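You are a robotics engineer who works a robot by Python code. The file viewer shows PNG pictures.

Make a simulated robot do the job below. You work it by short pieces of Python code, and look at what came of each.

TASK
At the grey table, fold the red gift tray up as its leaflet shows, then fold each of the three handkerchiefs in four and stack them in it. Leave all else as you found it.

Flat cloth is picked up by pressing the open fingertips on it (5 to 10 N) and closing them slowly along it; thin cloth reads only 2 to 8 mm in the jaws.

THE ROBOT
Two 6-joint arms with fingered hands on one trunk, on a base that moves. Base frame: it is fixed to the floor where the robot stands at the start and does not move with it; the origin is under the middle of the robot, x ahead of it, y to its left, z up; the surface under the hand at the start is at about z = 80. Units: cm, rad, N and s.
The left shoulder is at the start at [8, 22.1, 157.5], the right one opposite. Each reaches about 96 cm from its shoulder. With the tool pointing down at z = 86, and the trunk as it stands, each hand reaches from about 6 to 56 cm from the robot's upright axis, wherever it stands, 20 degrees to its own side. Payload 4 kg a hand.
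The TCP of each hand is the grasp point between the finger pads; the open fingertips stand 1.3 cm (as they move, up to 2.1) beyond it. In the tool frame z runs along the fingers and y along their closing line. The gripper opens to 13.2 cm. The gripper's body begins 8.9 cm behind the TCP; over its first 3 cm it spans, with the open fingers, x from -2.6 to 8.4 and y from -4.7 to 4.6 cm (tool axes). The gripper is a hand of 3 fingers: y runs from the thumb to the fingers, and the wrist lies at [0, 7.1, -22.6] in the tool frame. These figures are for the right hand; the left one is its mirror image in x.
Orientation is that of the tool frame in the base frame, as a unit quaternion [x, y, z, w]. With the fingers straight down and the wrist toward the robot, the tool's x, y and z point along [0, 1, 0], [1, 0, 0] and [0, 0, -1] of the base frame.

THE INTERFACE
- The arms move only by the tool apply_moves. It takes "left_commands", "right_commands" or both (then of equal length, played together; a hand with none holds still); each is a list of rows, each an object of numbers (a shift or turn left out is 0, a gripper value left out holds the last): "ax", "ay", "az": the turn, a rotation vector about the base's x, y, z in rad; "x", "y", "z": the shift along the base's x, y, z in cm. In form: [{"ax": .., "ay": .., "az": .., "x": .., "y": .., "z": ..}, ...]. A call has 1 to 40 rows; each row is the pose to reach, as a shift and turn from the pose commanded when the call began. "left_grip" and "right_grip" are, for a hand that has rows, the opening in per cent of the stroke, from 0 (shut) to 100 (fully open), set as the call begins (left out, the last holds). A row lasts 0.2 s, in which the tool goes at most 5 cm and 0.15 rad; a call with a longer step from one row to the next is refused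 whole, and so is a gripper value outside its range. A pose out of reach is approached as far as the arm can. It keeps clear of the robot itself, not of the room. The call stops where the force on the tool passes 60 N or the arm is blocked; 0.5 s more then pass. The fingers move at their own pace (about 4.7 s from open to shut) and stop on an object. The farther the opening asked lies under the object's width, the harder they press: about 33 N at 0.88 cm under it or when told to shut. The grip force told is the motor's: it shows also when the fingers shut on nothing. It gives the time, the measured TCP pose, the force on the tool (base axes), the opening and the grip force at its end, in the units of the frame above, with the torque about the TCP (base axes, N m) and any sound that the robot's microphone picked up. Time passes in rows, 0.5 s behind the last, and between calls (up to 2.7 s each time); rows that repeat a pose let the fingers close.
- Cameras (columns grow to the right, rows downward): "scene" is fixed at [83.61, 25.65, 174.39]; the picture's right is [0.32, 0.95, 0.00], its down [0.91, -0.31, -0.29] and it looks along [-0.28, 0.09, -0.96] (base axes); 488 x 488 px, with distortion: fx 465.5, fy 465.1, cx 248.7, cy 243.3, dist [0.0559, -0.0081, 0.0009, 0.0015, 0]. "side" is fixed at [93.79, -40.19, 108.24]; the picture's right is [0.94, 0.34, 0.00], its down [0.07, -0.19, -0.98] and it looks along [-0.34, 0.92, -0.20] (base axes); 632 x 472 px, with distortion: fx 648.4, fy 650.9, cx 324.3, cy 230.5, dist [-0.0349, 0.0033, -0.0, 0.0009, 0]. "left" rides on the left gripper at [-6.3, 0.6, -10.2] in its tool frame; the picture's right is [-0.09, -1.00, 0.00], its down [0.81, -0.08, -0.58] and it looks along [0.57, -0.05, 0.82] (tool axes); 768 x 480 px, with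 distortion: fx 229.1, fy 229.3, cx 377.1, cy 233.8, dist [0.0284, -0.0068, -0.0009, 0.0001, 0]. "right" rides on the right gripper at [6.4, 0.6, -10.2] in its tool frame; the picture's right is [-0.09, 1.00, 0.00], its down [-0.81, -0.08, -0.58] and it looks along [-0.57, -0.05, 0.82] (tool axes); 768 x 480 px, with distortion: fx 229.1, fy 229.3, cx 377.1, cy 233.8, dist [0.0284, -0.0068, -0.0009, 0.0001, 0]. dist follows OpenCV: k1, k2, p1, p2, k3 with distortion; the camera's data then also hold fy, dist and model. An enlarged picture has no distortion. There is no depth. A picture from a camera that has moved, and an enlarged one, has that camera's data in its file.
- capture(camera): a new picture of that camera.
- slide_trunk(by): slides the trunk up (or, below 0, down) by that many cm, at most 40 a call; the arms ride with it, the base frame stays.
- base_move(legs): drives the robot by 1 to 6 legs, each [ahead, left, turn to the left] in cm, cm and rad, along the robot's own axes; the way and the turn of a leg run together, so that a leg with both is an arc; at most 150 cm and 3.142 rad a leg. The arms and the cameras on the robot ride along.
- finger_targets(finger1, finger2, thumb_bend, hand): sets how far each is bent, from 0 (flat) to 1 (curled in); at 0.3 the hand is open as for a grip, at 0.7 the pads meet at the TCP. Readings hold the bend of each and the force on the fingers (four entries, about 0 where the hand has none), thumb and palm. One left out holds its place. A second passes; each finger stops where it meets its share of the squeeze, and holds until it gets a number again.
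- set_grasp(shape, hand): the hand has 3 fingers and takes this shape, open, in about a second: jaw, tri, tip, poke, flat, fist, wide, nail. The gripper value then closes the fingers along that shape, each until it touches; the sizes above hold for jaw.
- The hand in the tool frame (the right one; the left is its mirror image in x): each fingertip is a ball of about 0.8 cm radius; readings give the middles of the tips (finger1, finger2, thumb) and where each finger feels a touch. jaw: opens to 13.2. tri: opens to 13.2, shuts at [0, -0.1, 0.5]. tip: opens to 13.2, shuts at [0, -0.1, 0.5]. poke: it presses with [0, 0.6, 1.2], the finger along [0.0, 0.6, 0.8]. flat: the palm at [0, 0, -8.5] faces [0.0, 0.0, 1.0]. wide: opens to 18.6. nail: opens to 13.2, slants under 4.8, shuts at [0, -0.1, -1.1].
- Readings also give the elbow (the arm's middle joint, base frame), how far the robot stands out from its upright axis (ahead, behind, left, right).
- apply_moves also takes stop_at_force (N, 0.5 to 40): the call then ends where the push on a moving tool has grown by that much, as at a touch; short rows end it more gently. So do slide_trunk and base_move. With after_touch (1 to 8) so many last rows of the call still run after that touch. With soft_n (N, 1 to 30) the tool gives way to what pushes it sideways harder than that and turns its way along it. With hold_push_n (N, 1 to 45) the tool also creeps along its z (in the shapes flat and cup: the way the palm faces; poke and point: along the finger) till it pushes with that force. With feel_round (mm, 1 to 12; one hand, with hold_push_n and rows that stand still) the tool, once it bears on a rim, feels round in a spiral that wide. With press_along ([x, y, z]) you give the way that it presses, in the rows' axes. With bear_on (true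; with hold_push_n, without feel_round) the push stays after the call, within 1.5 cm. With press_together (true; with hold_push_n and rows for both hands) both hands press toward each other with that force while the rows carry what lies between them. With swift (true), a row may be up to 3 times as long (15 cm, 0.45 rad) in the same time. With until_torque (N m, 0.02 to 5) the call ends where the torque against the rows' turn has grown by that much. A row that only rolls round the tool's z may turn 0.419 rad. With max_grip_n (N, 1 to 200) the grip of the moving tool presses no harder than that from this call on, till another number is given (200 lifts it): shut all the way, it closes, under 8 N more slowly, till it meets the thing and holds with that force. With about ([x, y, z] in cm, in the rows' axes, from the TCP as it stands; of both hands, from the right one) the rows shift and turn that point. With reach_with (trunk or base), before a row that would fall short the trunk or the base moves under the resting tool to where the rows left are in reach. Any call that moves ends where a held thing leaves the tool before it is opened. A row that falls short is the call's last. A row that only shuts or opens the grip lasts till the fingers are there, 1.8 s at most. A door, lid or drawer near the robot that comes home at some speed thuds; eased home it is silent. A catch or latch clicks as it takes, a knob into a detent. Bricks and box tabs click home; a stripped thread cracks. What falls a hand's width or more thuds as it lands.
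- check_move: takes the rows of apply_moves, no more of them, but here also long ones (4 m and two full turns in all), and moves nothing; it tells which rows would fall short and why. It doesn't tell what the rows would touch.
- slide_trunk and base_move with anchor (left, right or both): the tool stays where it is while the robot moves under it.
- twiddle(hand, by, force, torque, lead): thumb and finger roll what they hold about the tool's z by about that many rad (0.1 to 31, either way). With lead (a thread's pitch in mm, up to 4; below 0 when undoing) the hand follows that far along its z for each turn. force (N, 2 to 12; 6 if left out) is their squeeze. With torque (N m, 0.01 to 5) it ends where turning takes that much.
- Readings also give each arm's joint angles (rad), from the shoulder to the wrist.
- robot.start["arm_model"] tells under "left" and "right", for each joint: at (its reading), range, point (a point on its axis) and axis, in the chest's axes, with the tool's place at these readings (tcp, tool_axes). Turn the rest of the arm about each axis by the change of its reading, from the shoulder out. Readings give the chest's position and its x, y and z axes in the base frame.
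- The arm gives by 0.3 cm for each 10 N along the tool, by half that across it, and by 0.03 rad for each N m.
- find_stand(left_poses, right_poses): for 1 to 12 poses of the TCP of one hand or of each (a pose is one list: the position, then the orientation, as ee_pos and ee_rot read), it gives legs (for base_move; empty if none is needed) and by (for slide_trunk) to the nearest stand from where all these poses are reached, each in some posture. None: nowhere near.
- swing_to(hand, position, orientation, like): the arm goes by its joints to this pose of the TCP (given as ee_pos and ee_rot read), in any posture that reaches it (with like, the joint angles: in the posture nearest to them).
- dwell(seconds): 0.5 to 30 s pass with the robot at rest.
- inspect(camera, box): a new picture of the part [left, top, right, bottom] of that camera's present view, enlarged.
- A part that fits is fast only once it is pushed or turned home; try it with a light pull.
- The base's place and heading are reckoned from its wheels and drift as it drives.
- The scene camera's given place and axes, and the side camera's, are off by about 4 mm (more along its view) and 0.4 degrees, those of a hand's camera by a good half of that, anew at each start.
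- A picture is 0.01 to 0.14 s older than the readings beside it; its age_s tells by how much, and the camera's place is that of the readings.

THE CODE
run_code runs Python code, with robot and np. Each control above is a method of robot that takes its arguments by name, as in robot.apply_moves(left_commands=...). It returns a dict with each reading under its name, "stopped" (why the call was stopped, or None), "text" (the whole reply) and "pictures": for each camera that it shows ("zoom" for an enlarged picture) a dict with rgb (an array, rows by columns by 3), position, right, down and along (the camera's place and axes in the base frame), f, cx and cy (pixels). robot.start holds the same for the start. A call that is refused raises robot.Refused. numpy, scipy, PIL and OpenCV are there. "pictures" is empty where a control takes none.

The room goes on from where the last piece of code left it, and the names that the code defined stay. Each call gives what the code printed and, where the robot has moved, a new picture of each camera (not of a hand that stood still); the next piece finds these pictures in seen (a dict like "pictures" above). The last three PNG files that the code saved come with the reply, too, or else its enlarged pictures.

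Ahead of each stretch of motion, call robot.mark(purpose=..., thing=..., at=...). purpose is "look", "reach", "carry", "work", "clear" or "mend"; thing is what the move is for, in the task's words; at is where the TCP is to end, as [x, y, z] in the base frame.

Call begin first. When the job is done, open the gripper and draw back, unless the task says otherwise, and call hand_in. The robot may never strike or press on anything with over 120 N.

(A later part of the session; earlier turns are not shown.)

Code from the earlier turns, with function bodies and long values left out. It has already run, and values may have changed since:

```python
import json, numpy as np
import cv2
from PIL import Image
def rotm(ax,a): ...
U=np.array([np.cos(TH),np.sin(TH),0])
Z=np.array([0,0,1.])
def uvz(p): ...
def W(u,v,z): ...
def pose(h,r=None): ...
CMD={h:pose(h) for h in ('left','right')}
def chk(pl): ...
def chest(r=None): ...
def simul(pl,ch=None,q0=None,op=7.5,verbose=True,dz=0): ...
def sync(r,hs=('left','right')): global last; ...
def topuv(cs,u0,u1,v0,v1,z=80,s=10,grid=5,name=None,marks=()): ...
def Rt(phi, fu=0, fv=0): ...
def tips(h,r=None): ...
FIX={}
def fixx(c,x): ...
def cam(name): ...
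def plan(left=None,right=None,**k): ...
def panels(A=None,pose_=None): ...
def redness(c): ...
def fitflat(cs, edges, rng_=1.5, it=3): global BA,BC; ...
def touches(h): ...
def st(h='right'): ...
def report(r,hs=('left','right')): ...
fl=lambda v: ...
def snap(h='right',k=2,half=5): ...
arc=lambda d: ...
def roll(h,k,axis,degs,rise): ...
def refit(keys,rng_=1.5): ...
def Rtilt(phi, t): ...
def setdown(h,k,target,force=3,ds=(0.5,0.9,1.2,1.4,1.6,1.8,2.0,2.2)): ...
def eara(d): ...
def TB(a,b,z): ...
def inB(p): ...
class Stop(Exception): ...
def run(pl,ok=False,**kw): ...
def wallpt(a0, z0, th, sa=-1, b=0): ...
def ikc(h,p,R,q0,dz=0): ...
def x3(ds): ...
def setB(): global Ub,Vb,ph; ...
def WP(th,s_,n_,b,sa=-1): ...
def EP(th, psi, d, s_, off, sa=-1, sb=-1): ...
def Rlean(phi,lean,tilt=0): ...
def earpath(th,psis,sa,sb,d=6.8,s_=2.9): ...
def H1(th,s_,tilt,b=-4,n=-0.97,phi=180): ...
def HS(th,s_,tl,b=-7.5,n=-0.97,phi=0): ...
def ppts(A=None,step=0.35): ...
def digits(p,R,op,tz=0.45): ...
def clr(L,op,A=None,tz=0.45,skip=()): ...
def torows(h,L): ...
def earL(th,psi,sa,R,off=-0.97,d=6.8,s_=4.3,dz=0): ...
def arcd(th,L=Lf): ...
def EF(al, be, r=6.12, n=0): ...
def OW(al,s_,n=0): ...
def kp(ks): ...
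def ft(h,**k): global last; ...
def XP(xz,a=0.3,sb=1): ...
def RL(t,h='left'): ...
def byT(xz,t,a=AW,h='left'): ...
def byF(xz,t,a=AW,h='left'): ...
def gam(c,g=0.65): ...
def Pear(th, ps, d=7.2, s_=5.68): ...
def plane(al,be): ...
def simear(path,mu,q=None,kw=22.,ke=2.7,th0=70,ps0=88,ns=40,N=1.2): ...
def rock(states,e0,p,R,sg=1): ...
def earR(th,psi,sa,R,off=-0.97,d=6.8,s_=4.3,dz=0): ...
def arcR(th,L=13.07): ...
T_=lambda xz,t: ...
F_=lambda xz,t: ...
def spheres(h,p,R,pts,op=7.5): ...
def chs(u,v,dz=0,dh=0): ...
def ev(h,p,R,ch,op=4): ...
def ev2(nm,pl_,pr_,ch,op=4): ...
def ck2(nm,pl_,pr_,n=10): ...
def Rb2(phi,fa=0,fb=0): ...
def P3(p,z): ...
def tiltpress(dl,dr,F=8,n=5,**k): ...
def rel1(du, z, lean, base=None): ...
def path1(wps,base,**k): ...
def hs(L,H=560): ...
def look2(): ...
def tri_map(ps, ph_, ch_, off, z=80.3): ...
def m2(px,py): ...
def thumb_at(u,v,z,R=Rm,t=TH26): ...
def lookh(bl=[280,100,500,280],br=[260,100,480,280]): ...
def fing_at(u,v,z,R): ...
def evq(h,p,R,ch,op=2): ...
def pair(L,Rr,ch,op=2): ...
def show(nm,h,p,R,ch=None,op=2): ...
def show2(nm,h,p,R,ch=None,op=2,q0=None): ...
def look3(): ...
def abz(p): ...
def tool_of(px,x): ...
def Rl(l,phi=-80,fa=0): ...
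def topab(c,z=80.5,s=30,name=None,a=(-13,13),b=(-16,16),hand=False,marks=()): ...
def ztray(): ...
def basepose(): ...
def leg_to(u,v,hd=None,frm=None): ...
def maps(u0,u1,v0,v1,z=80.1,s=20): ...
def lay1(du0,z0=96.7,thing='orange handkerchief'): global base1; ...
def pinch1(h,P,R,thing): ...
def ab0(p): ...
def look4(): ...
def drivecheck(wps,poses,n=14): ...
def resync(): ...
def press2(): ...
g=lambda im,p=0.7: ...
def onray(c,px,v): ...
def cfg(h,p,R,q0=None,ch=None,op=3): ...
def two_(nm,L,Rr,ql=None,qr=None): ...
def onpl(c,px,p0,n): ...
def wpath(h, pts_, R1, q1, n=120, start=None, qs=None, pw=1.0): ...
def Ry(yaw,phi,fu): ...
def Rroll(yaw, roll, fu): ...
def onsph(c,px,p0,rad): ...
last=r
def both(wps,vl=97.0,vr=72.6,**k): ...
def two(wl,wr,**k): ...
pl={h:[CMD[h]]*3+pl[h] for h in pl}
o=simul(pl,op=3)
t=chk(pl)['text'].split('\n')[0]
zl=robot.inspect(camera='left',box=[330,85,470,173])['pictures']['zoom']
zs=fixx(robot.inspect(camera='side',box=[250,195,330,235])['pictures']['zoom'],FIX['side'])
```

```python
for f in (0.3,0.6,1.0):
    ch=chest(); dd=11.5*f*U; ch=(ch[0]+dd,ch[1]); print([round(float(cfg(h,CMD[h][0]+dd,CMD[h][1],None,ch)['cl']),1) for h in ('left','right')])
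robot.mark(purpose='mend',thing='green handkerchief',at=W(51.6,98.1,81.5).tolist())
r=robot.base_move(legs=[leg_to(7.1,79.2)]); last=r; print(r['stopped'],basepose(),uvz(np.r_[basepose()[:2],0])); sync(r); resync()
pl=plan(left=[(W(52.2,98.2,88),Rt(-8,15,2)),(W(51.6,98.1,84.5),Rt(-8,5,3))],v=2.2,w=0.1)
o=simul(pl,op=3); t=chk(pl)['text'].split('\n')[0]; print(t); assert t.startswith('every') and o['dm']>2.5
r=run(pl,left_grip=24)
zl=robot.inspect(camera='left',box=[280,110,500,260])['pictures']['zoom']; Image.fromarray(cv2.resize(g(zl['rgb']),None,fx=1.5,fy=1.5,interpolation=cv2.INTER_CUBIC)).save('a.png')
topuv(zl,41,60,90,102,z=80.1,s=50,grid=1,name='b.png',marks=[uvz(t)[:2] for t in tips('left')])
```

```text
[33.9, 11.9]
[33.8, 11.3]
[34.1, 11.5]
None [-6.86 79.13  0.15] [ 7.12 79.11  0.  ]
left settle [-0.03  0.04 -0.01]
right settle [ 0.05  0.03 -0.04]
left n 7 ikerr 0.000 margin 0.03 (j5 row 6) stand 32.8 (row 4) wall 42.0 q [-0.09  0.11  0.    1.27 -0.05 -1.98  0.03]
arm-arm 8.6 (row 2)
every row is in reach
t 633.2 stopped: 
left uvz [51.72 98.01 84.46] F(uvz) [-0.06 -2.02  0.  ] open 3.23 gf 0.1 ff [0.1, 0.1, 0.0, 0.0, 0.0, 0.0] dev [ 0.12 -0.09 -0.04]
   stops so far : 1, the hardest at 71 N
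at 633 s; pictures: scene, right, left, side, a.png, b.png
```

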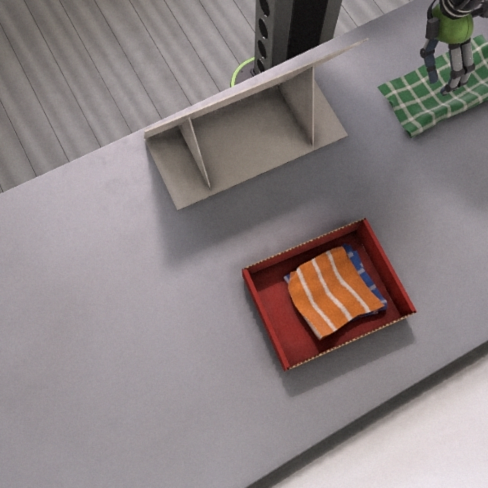

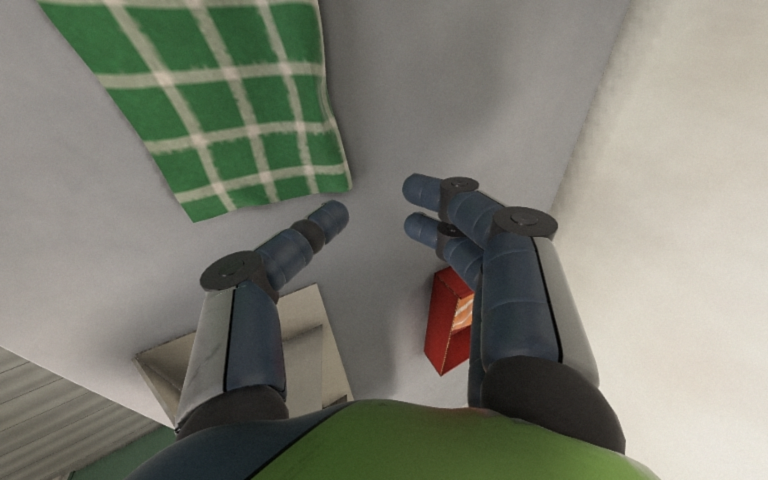

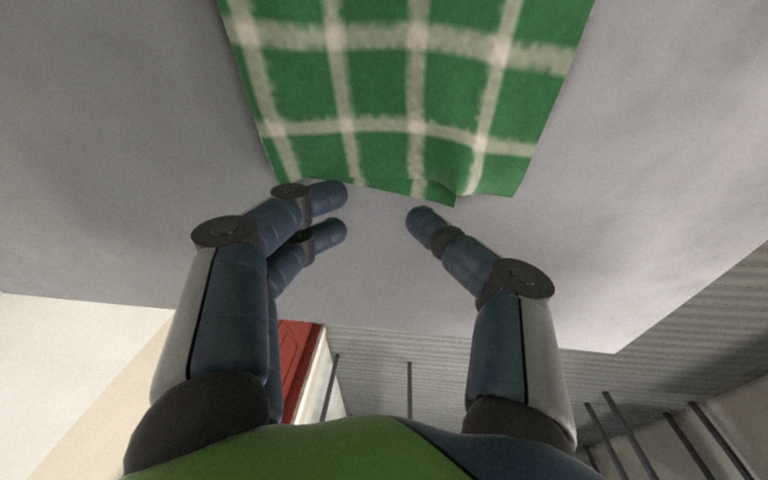

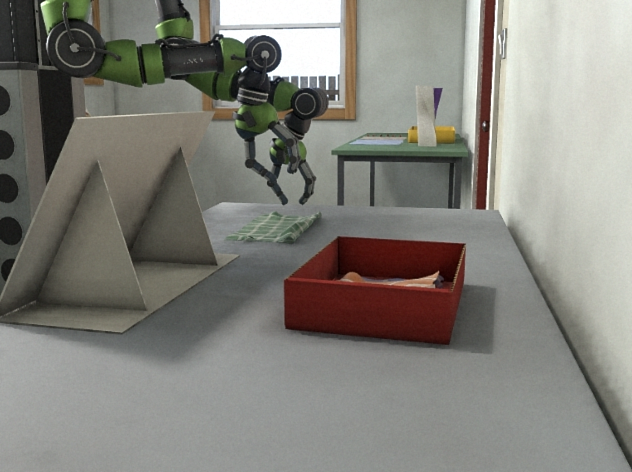

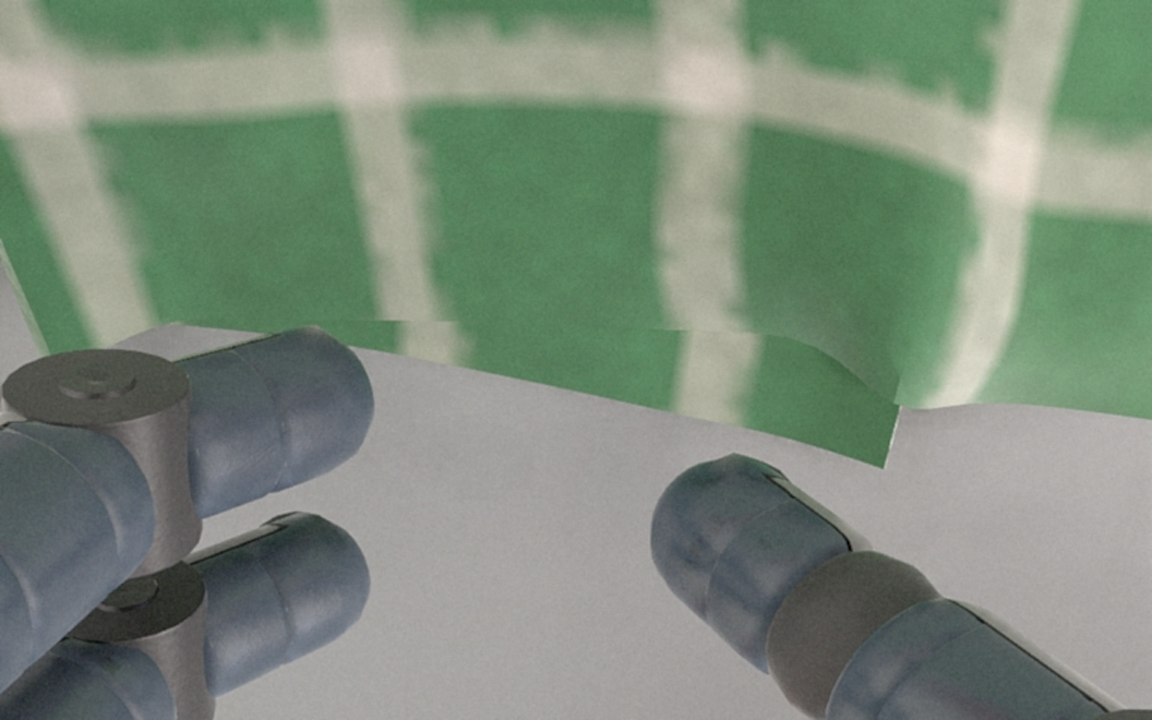

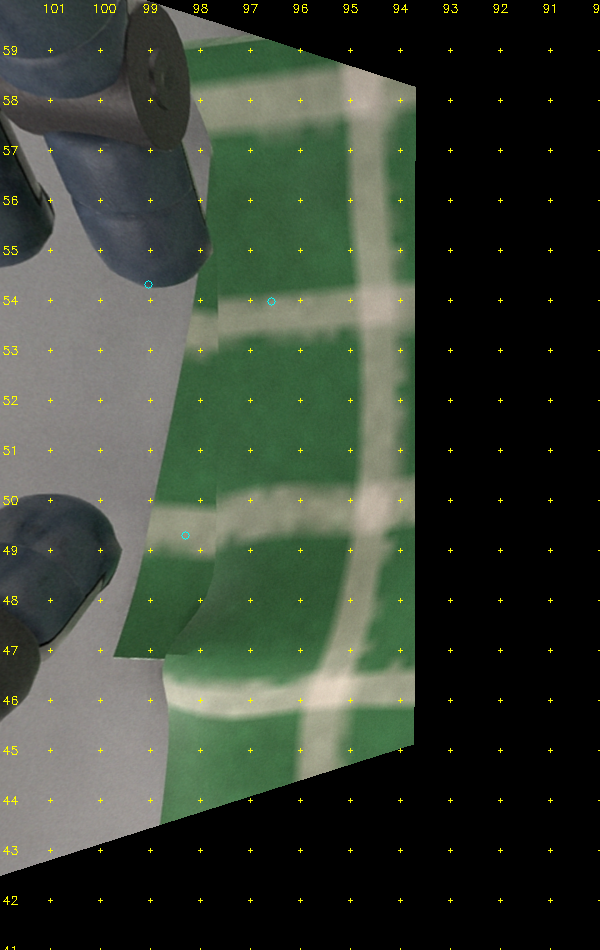

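```python
Rf=Rt(-8,0,3); Pf=np.array([51.7,98.25])
robot.mark(purpose='mend',thing='green handkerchief',at=P3(Pf,81.5).tolist())
pl=plan(left=[(P3(Pf,82.8),Rt(-8,1,3)),(P3(Pf,81.85),Rf)],v=1.0)
t=chk({'left':pl['left']+[(P3(Pf,81.1),Rf),(P3(Pf-[1.5,0],81.1),Rf)]})['text'].split('\n')[0]; print(t); assert t.startswith('every')
r=run(pl,quiet=True); m0=(np.array(last['left_moment']),np.array(last['left_contact_force']))
r=run({'left':[(P3(Pf,81.62),Rf)]+[(P3(Pf,81.5),Rf)]*4},hold_push_n=7)
def cpt(h,m0):
    dM=np.array(last[h+'_moment'])-m0[0]; dF=np.array(last[h+'_contact_force'])-m0[1]; cp=(np.cross(dF,dM)/(dF@dF)*100)@CMD[h][1]
    print('dF',uvz(dF).round(2),'contact',cp.round(2)); st(h); return cp,dF
cpt('left',m0)
zl=robot.inspect(camera='left',box=[280,130,500,280])['pictures']['zoom']; Image.fromarray(cv2.resize(g(zl['rgb']),None,fx=1.5,fy=1.5,interpolation=cv2.INTER_CUBIC)).save('a.png')
```

```text
every row is in reach
t 636.2 stopped: 
left uvz [51.87 98.18 81.58] F(uvz) [-0.74 -1.9   7.6 ] open 3.11 gf 0.0 ff [0.0, 0.0, 0.1, 0.0, 0.0, 0.0] dev [0. 0. 0.]
   stops so far : 1, the hardest at 71 N
dF [-0.41 -0.03  7.8 ] contact [-0.41  0.23 -0.03]
   tips [[54.06, 96.75, 81.06], [54.42, 99.21, 81.16], [49.39, 98.43, 81.17]] touch [] other F [ 0.26 -0.25  0.7 ]
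at 636 s; pictures: scene, left, side, a.png
```

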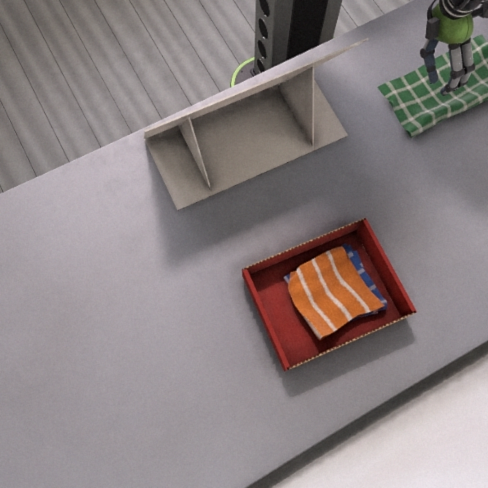

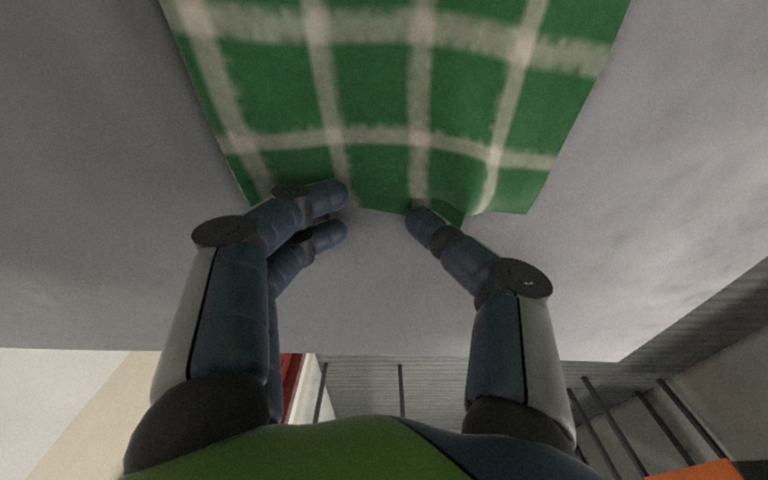

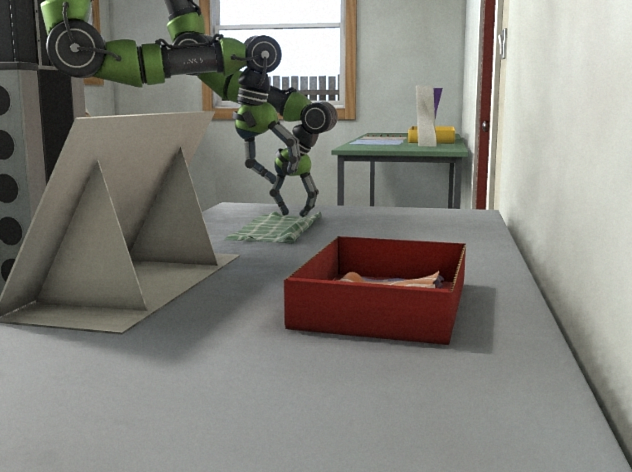

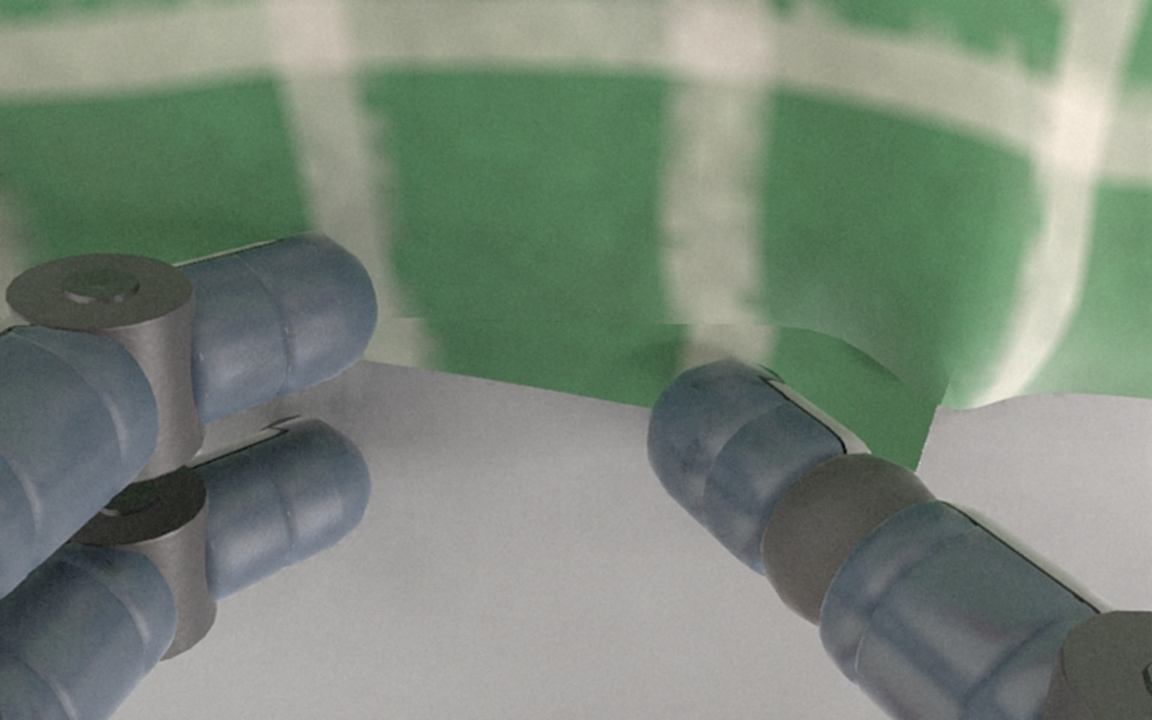

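```python
p,R=CMD['left']; R2=rotm(R[:,0],np.radians(-0.4))@R; yv=R[:,1]-R[2,1]*Z
rows=[(p-yv*d,R2) for d in (0.2,0.45,0.7,0.95,1.15,1.2,1.2,1.2)]
robot.mark(purpose='mend',thing='green handkerchief',at=rows[-1][0].tolist())
r=run({'left':rows},hold_push_n=6,left_grip=48,ok=True); cpt('left',m0)
zl=robot.inspect(camera='left',box=[240,80,560,280])['pictures']['zoom']; Image.fromarray(cv2.resize(g(zl['rgb']),None,fx=1.5,fy=1.5,interpolation=cv2.INTER_CUBIC)).save('a.png')
topuv(cam('left'),41,62,88,102,z=80.1,s=40,grid=1,name='b.png',marks=[uvz(t)[:2] for t in tips('left')])
zs=fixx(robot.inspect(camera='side',box=[210,160,340,257])['pictures']['zoom'],FIX['side']); Image.fromarray(cv2.resize(g(zs['rgb']),None,fx=2,fy=2,interpolation=cv2.INTER_CUBIC)).save('c.png')
```

```text
t 638.3 stopped: 
left uvz [50.79 98.3  81.47] F(uvz) [ 1.7  -2.44  7.7 ] open 3.64 gf 1.3 ff [0.1, 0.1, 0.1, 0.0, 0.0, 0.1] dev [0. 0. 0.]
   stops so far : 1, the hardest at 71 N
dF [ 2.03 -0.57  7.9 ] contact [-0.16 -0.25 -0.07]
   tips [[53.33, 96.86, 81.04], [53.1, 99.3, 81.09], [48.35, 98.61, 81.13]] touch [] other F [-0.17 -0.38  0.5 ]
at 638 s; pictures: scene, left, side, a.png, b.png, c.png
```

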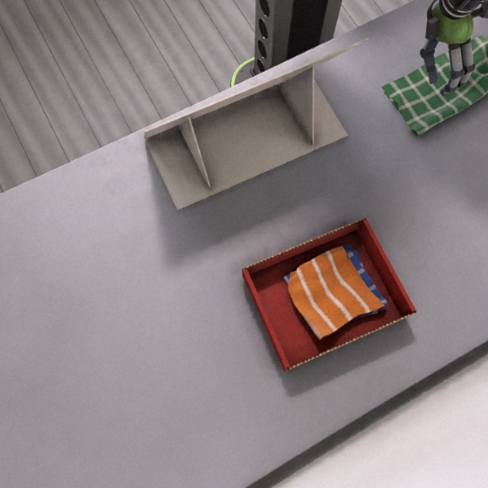

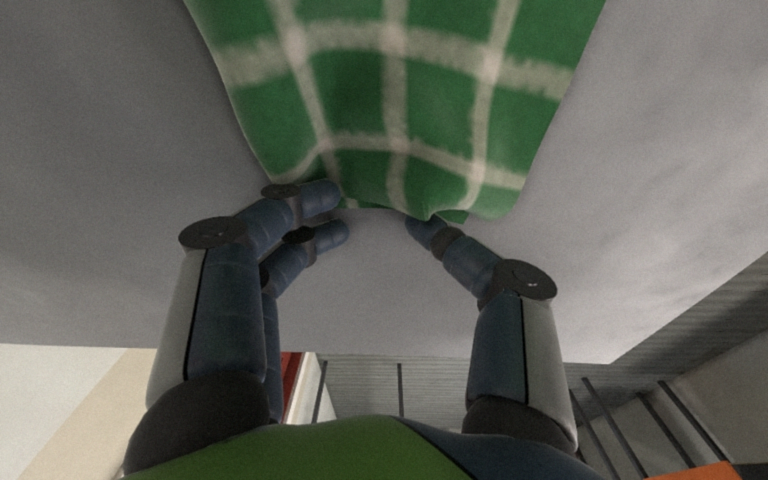

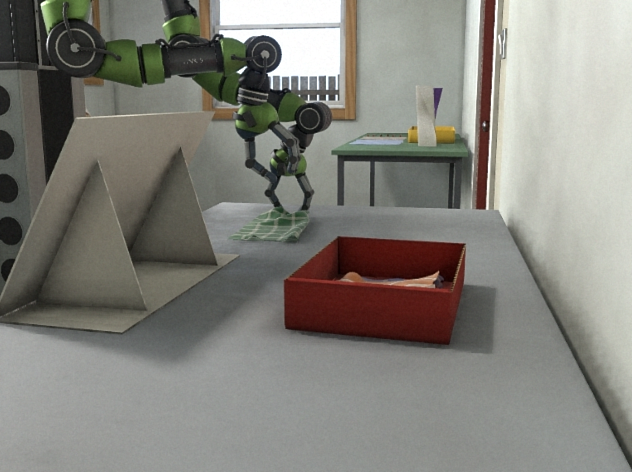

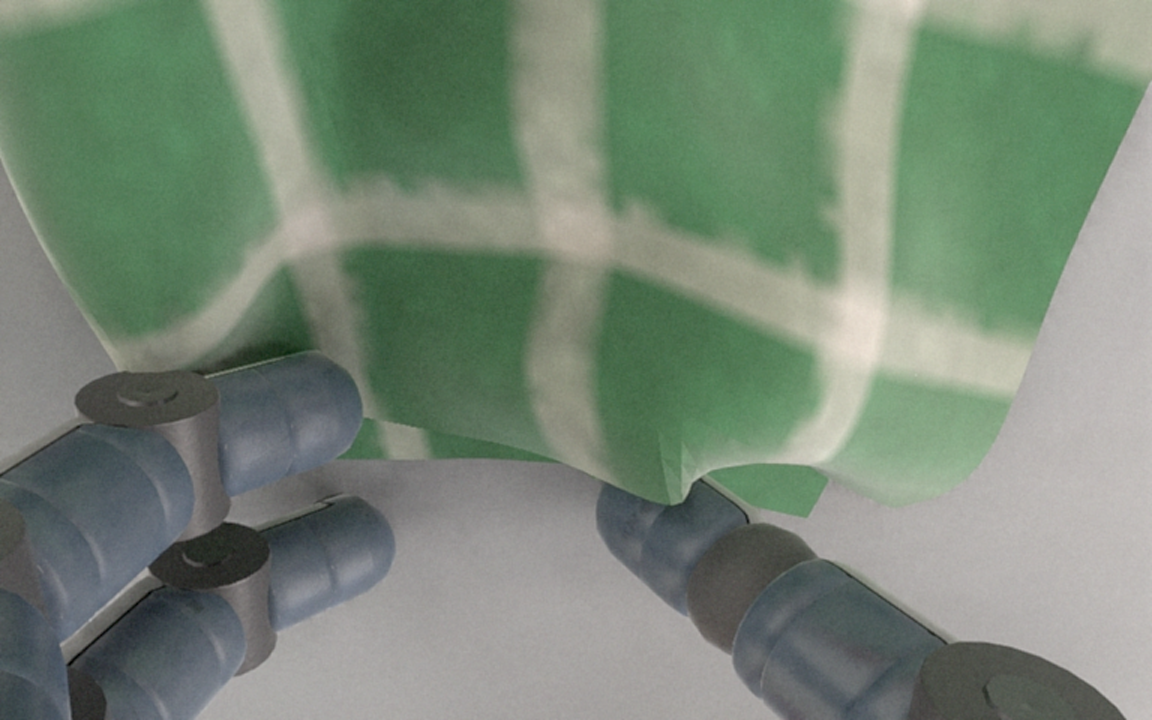

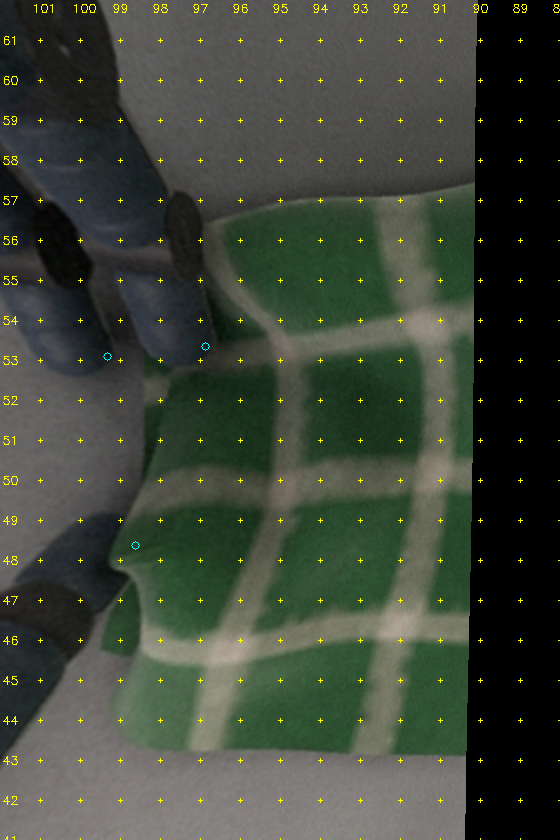

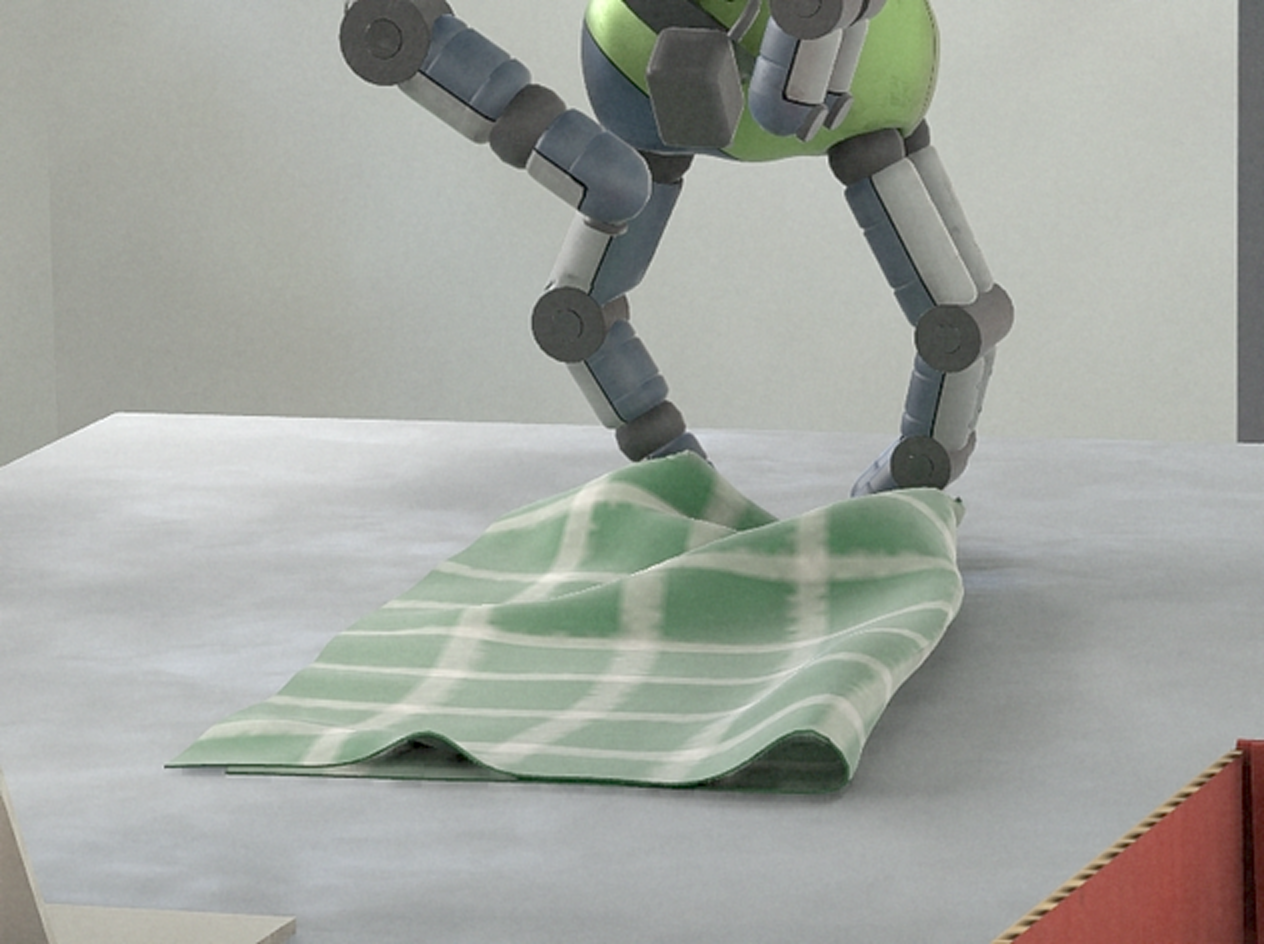

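```python
r=robot.dwell(seconds=0.5); last=r; report(r,['left']); cpt('left',m0)
zl=robot.inspect(camera='left',box=[160,0,620,288])['pictures']['zoom']; Image.fromarray(cv2.resize(g(zl['rgb']),None,fx=1.5,fy=1.5,interpolation=cv2.INTER_CUBIC)).save('a.png')
zs=fixx(robot.inspect(camera='side',box=[210,160,340,257])['pictures']['zoom'],FIX['side']); Image.fromarray(cv2.resize(g(zs['rgb']),None,fx=2,fy=2,interpolation=cv2.INTER_CUBIC)).save('c.png')
maps(38,66,64,104,s=19)
```

```text
t 638.9 stopped: 
left uvz [50.78 98.3  81.48] F(uvz) [ 1.79 -1.94  7.9 ] open 3.55 gf 0.5 ff [0.0, 0.0, 0.0, 0.1, 0.0, 0.1] dev [-0.01  0.    0.01]
   stops so far : 1, the hardest at 71 N
dF [ 2.12 -0.07  8.1 ] contact [-0.87 -0.28 -0.15]
   tips [[53.32, 96.86, 81.06], [53.12, 99.29, 81.14], [48.33, 98.58, 81.16]] touch [] other F [-0.04 -0.2   0.9 ]
at 639 s; pictures: scene, side, a.png, c.png, maps.png
```

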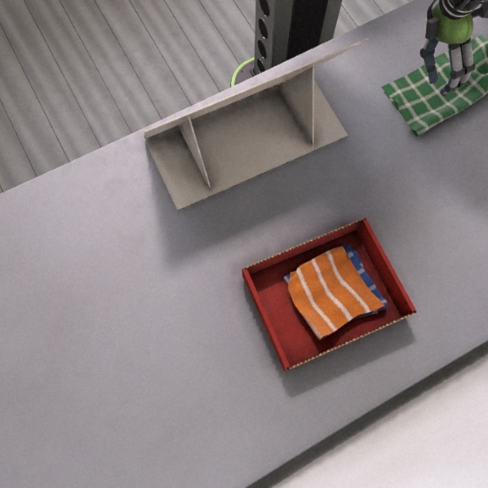

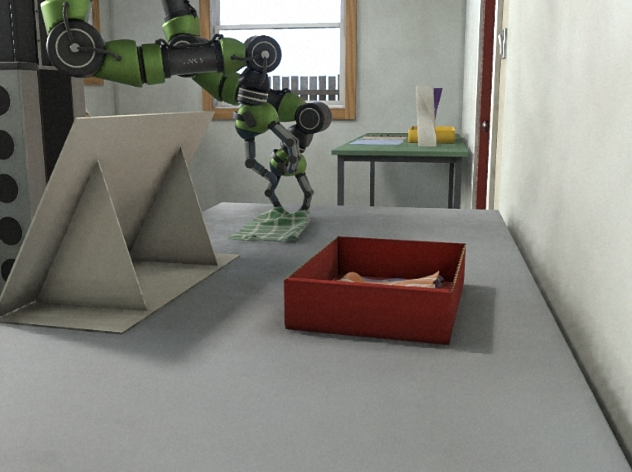

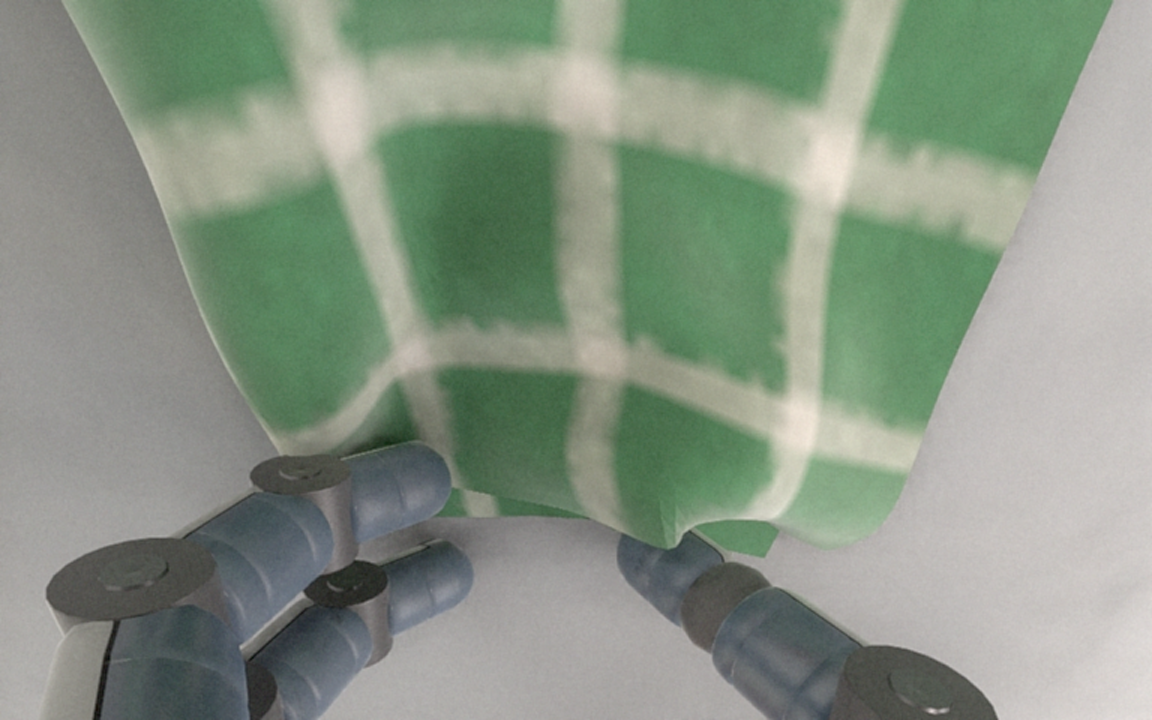

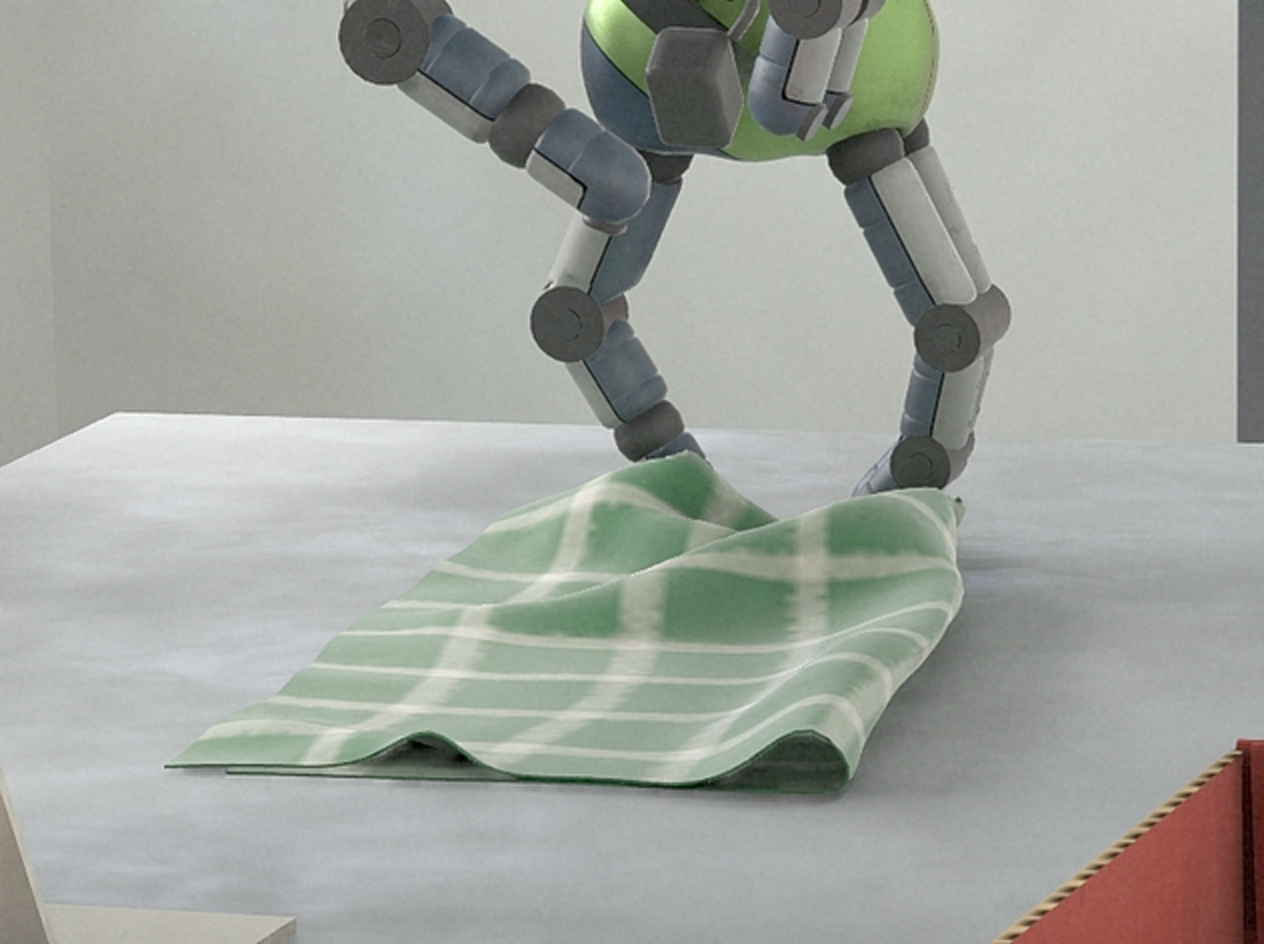

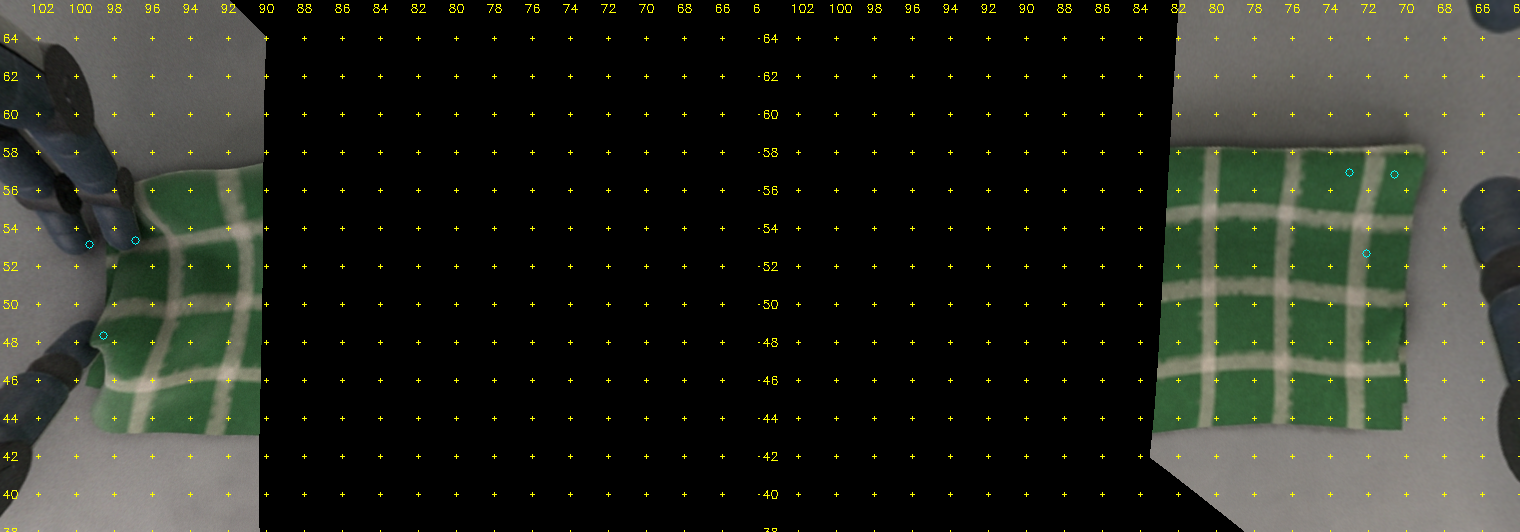

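```python
CMD['left']=pose('left'); p,R=CMD['left']
pl=plan(left=[(p+W(0.1,0.1,0.7),R),(p+W(0.3,2.8,1.2),Rt(-8,3,2)),(p+W(0,3.5,5),Rt(-6,13,0)),(p+W(-1,2.5,12),Rt(-4,26,0))],v=1.3,w=0.1,rnd=0.6)
o=simul(pl,op=3); t=chk(pl)['text'].split('\n')[0]; print(t); assert t.startswith('every')
robot.mark(purpose='clear',thing='green handkerchief',at=pl['left'][-1][0].tolist())
r=run(pl,left_grip=30)
zs=fixx(robot.inspect(camera='side',box=[210,160,340,257])['pictures']['zoom'],FIX['side']); Image.fromarray(cv2.resize(g(zs['rgb']),None,fx=2,fy=2,interpolation=cv2.INTER_CUBIC)).save('c.png')
maps(38,66,64,104,s=19)
zc=fixx(robot.inspect(camera='scene',box=[368,25,488,145])['pictures']['zoom'],FIX['scene']); Image.fromarray(cv2.resize(g(zc['rgb']),None,fx=2,fy=2,interpolation=cv2.INTER_CUBIC)).save('a.png')
```

```text
left n 13 ikerr 0.000 margin 0.06 (j5 row 1) stand 33.6 (row 0) wall 41.0 q [ 0.02 -0.22  0.    1.89 -0.02 -1.9  -0.02]
arm-arm 11.4 (row 12)
every row is in reach
t 642.0 stopped: 
left uvz [ 49.63 100.86  93.18] F(uvz) [ 0.55 -0.91 -0.3 ] open 3.81 gf 0.0 ff [0.0, 0.1, 0.0, 0.0, 0.0, 0.1] dev [-0.15  0.06 -0.3 ]
   stops so far : 1, the hardest at 71 N
at 642 s; pictures: scene, left, side, c.png, maps.png, a.png
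```

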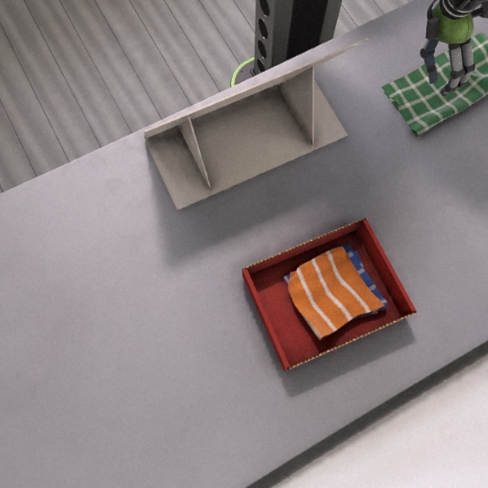

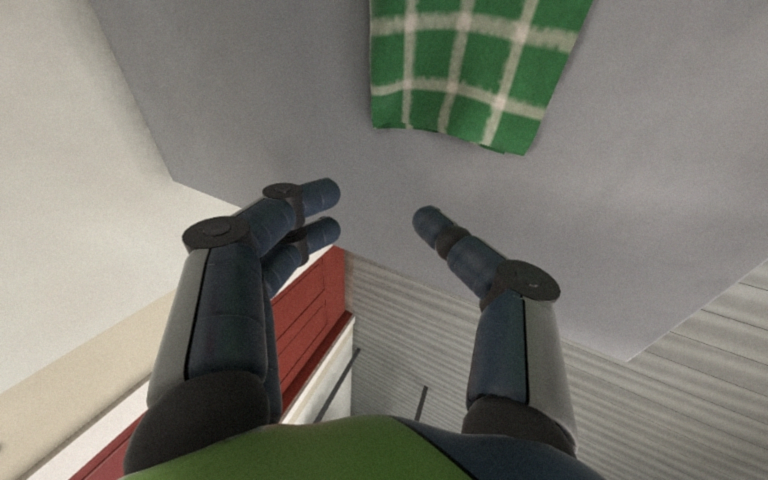

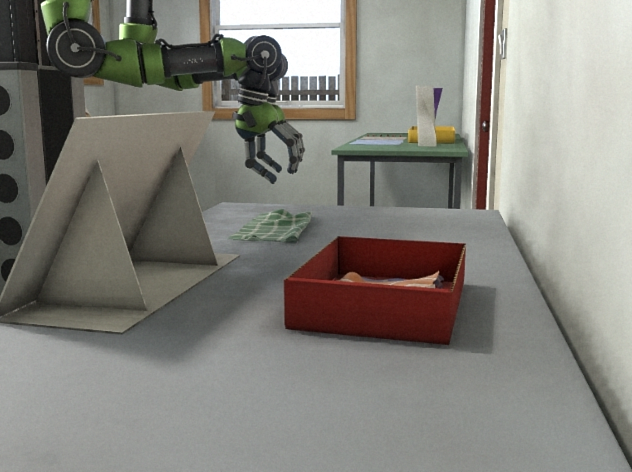

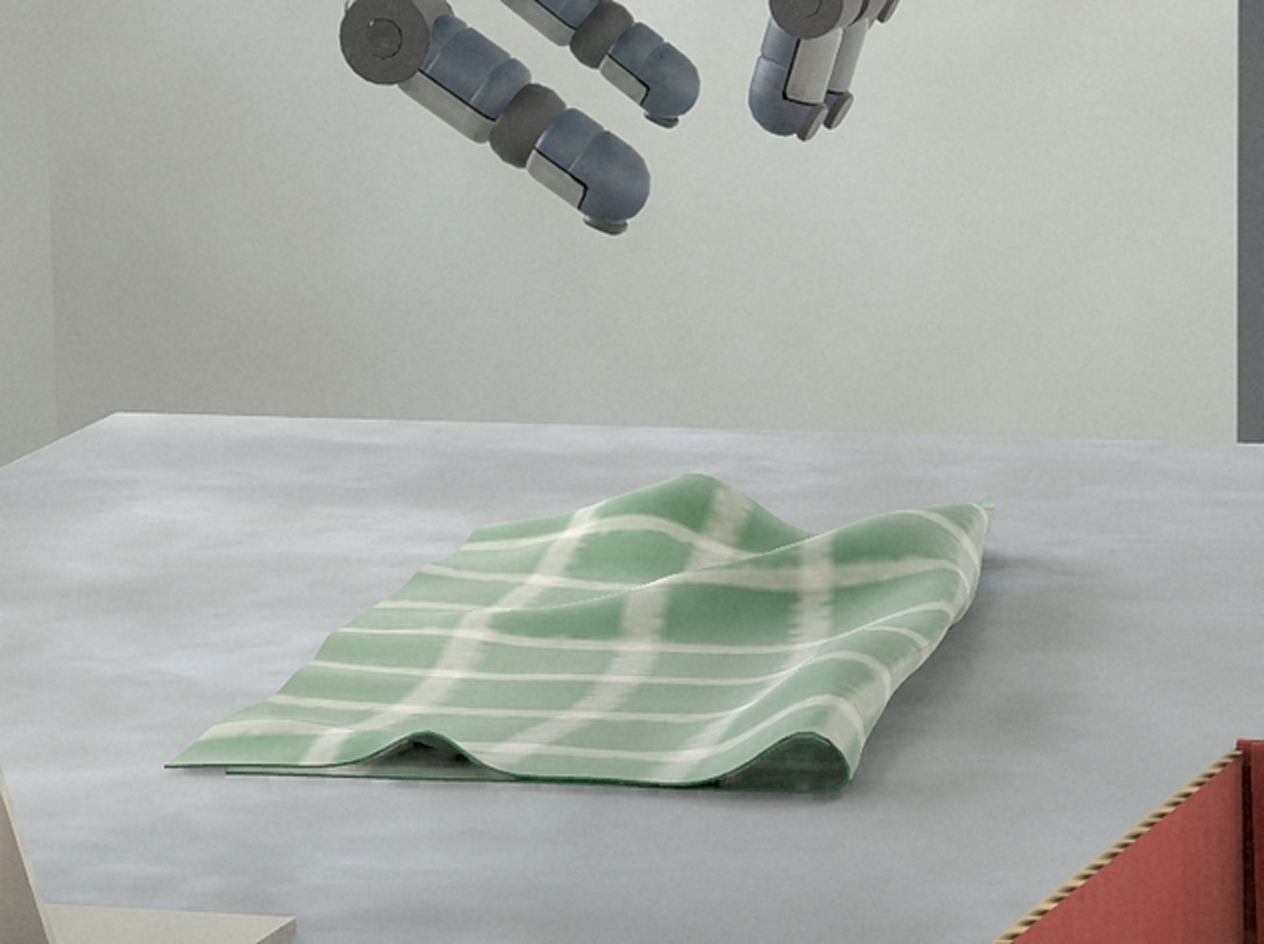

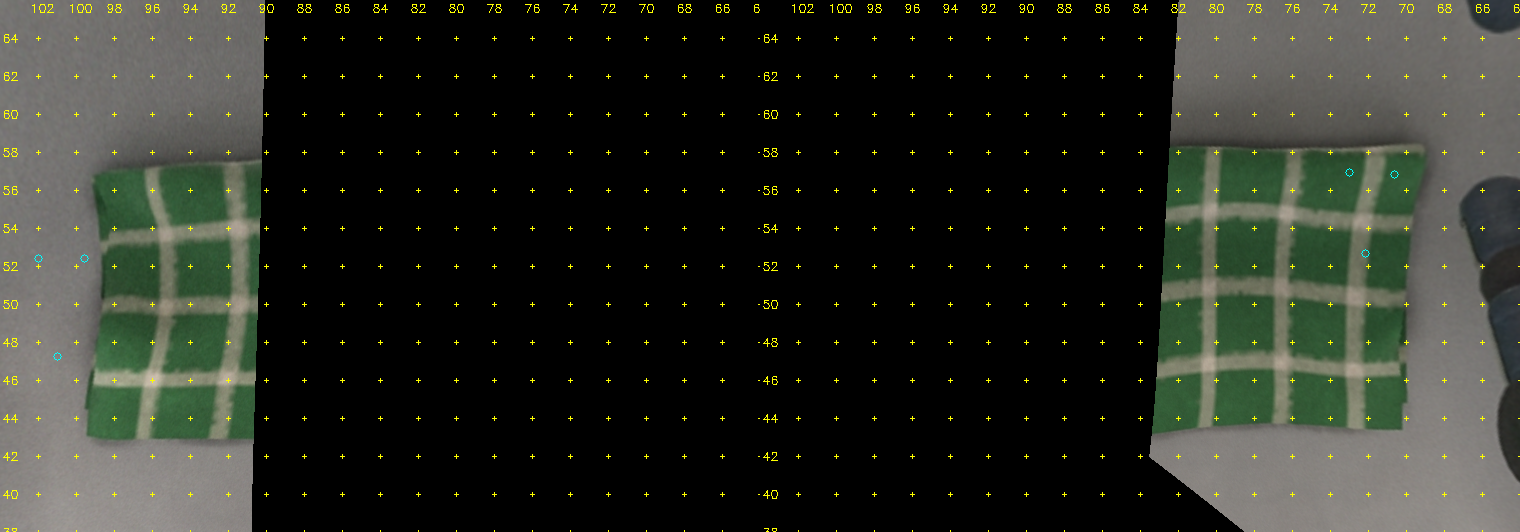

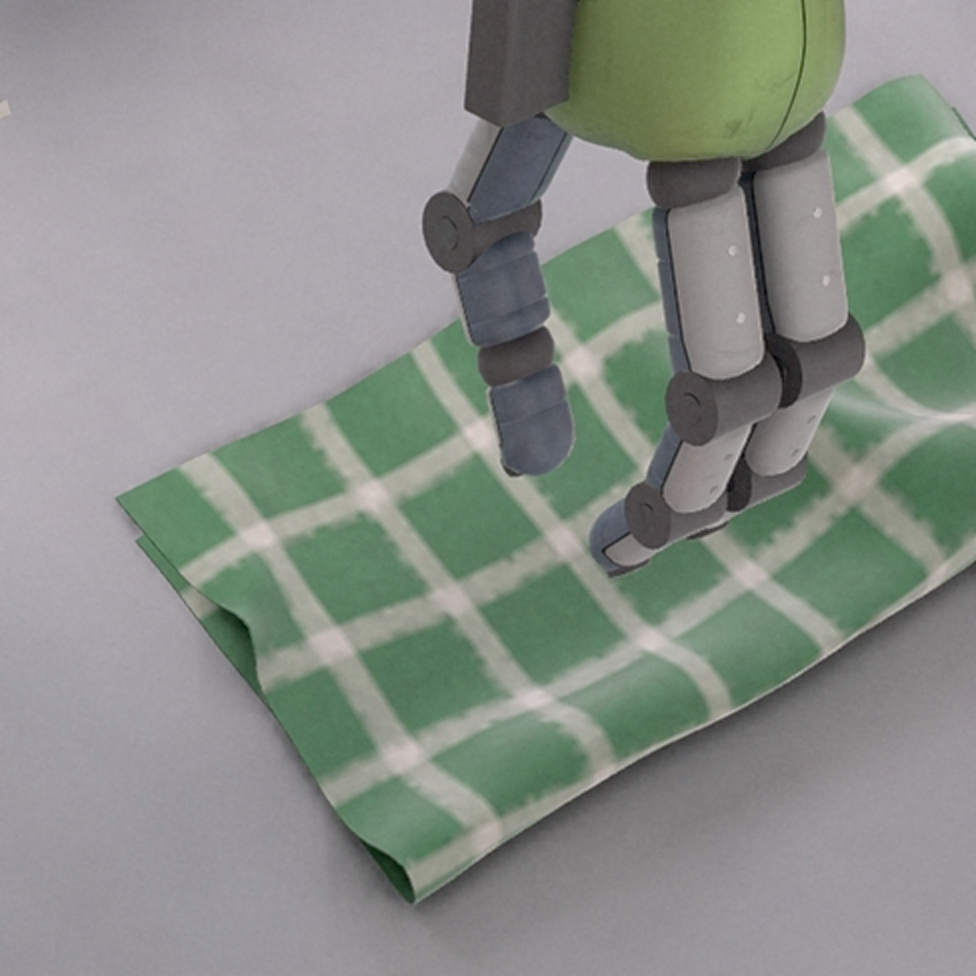

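```python
zl=robot.inspect(camera='left',box=[345,20,595,176])['pictures']['zoom']; Image.fromarray(cv2.resize(g(zl['rgb']),None,fx=2,fy=2,interpolation=cv2.INTER_CUBIC)).save('a.png')
topuv([fixx(robot.inspect(camera='scene',box=[368,25,488,145])['pictures']['zoom'],FIX['scene']),cam('left'),cam('right')],39,62,66,103,z=80.2,s=36,grid=2,name='b.png')
zs=fixx(robot.inspect(camera='side',box=[255,195,325,240])['pictures']['zoom'],FIX['side']); Image.fromarray(cv2.resize(g(zs['rgb']),None,fx=2,fy=2,interpolation=cv2.INTER_CUBIC)).save('c.png')
```

```text
at 642 s; pictures: a.png, b.png, c.png
```

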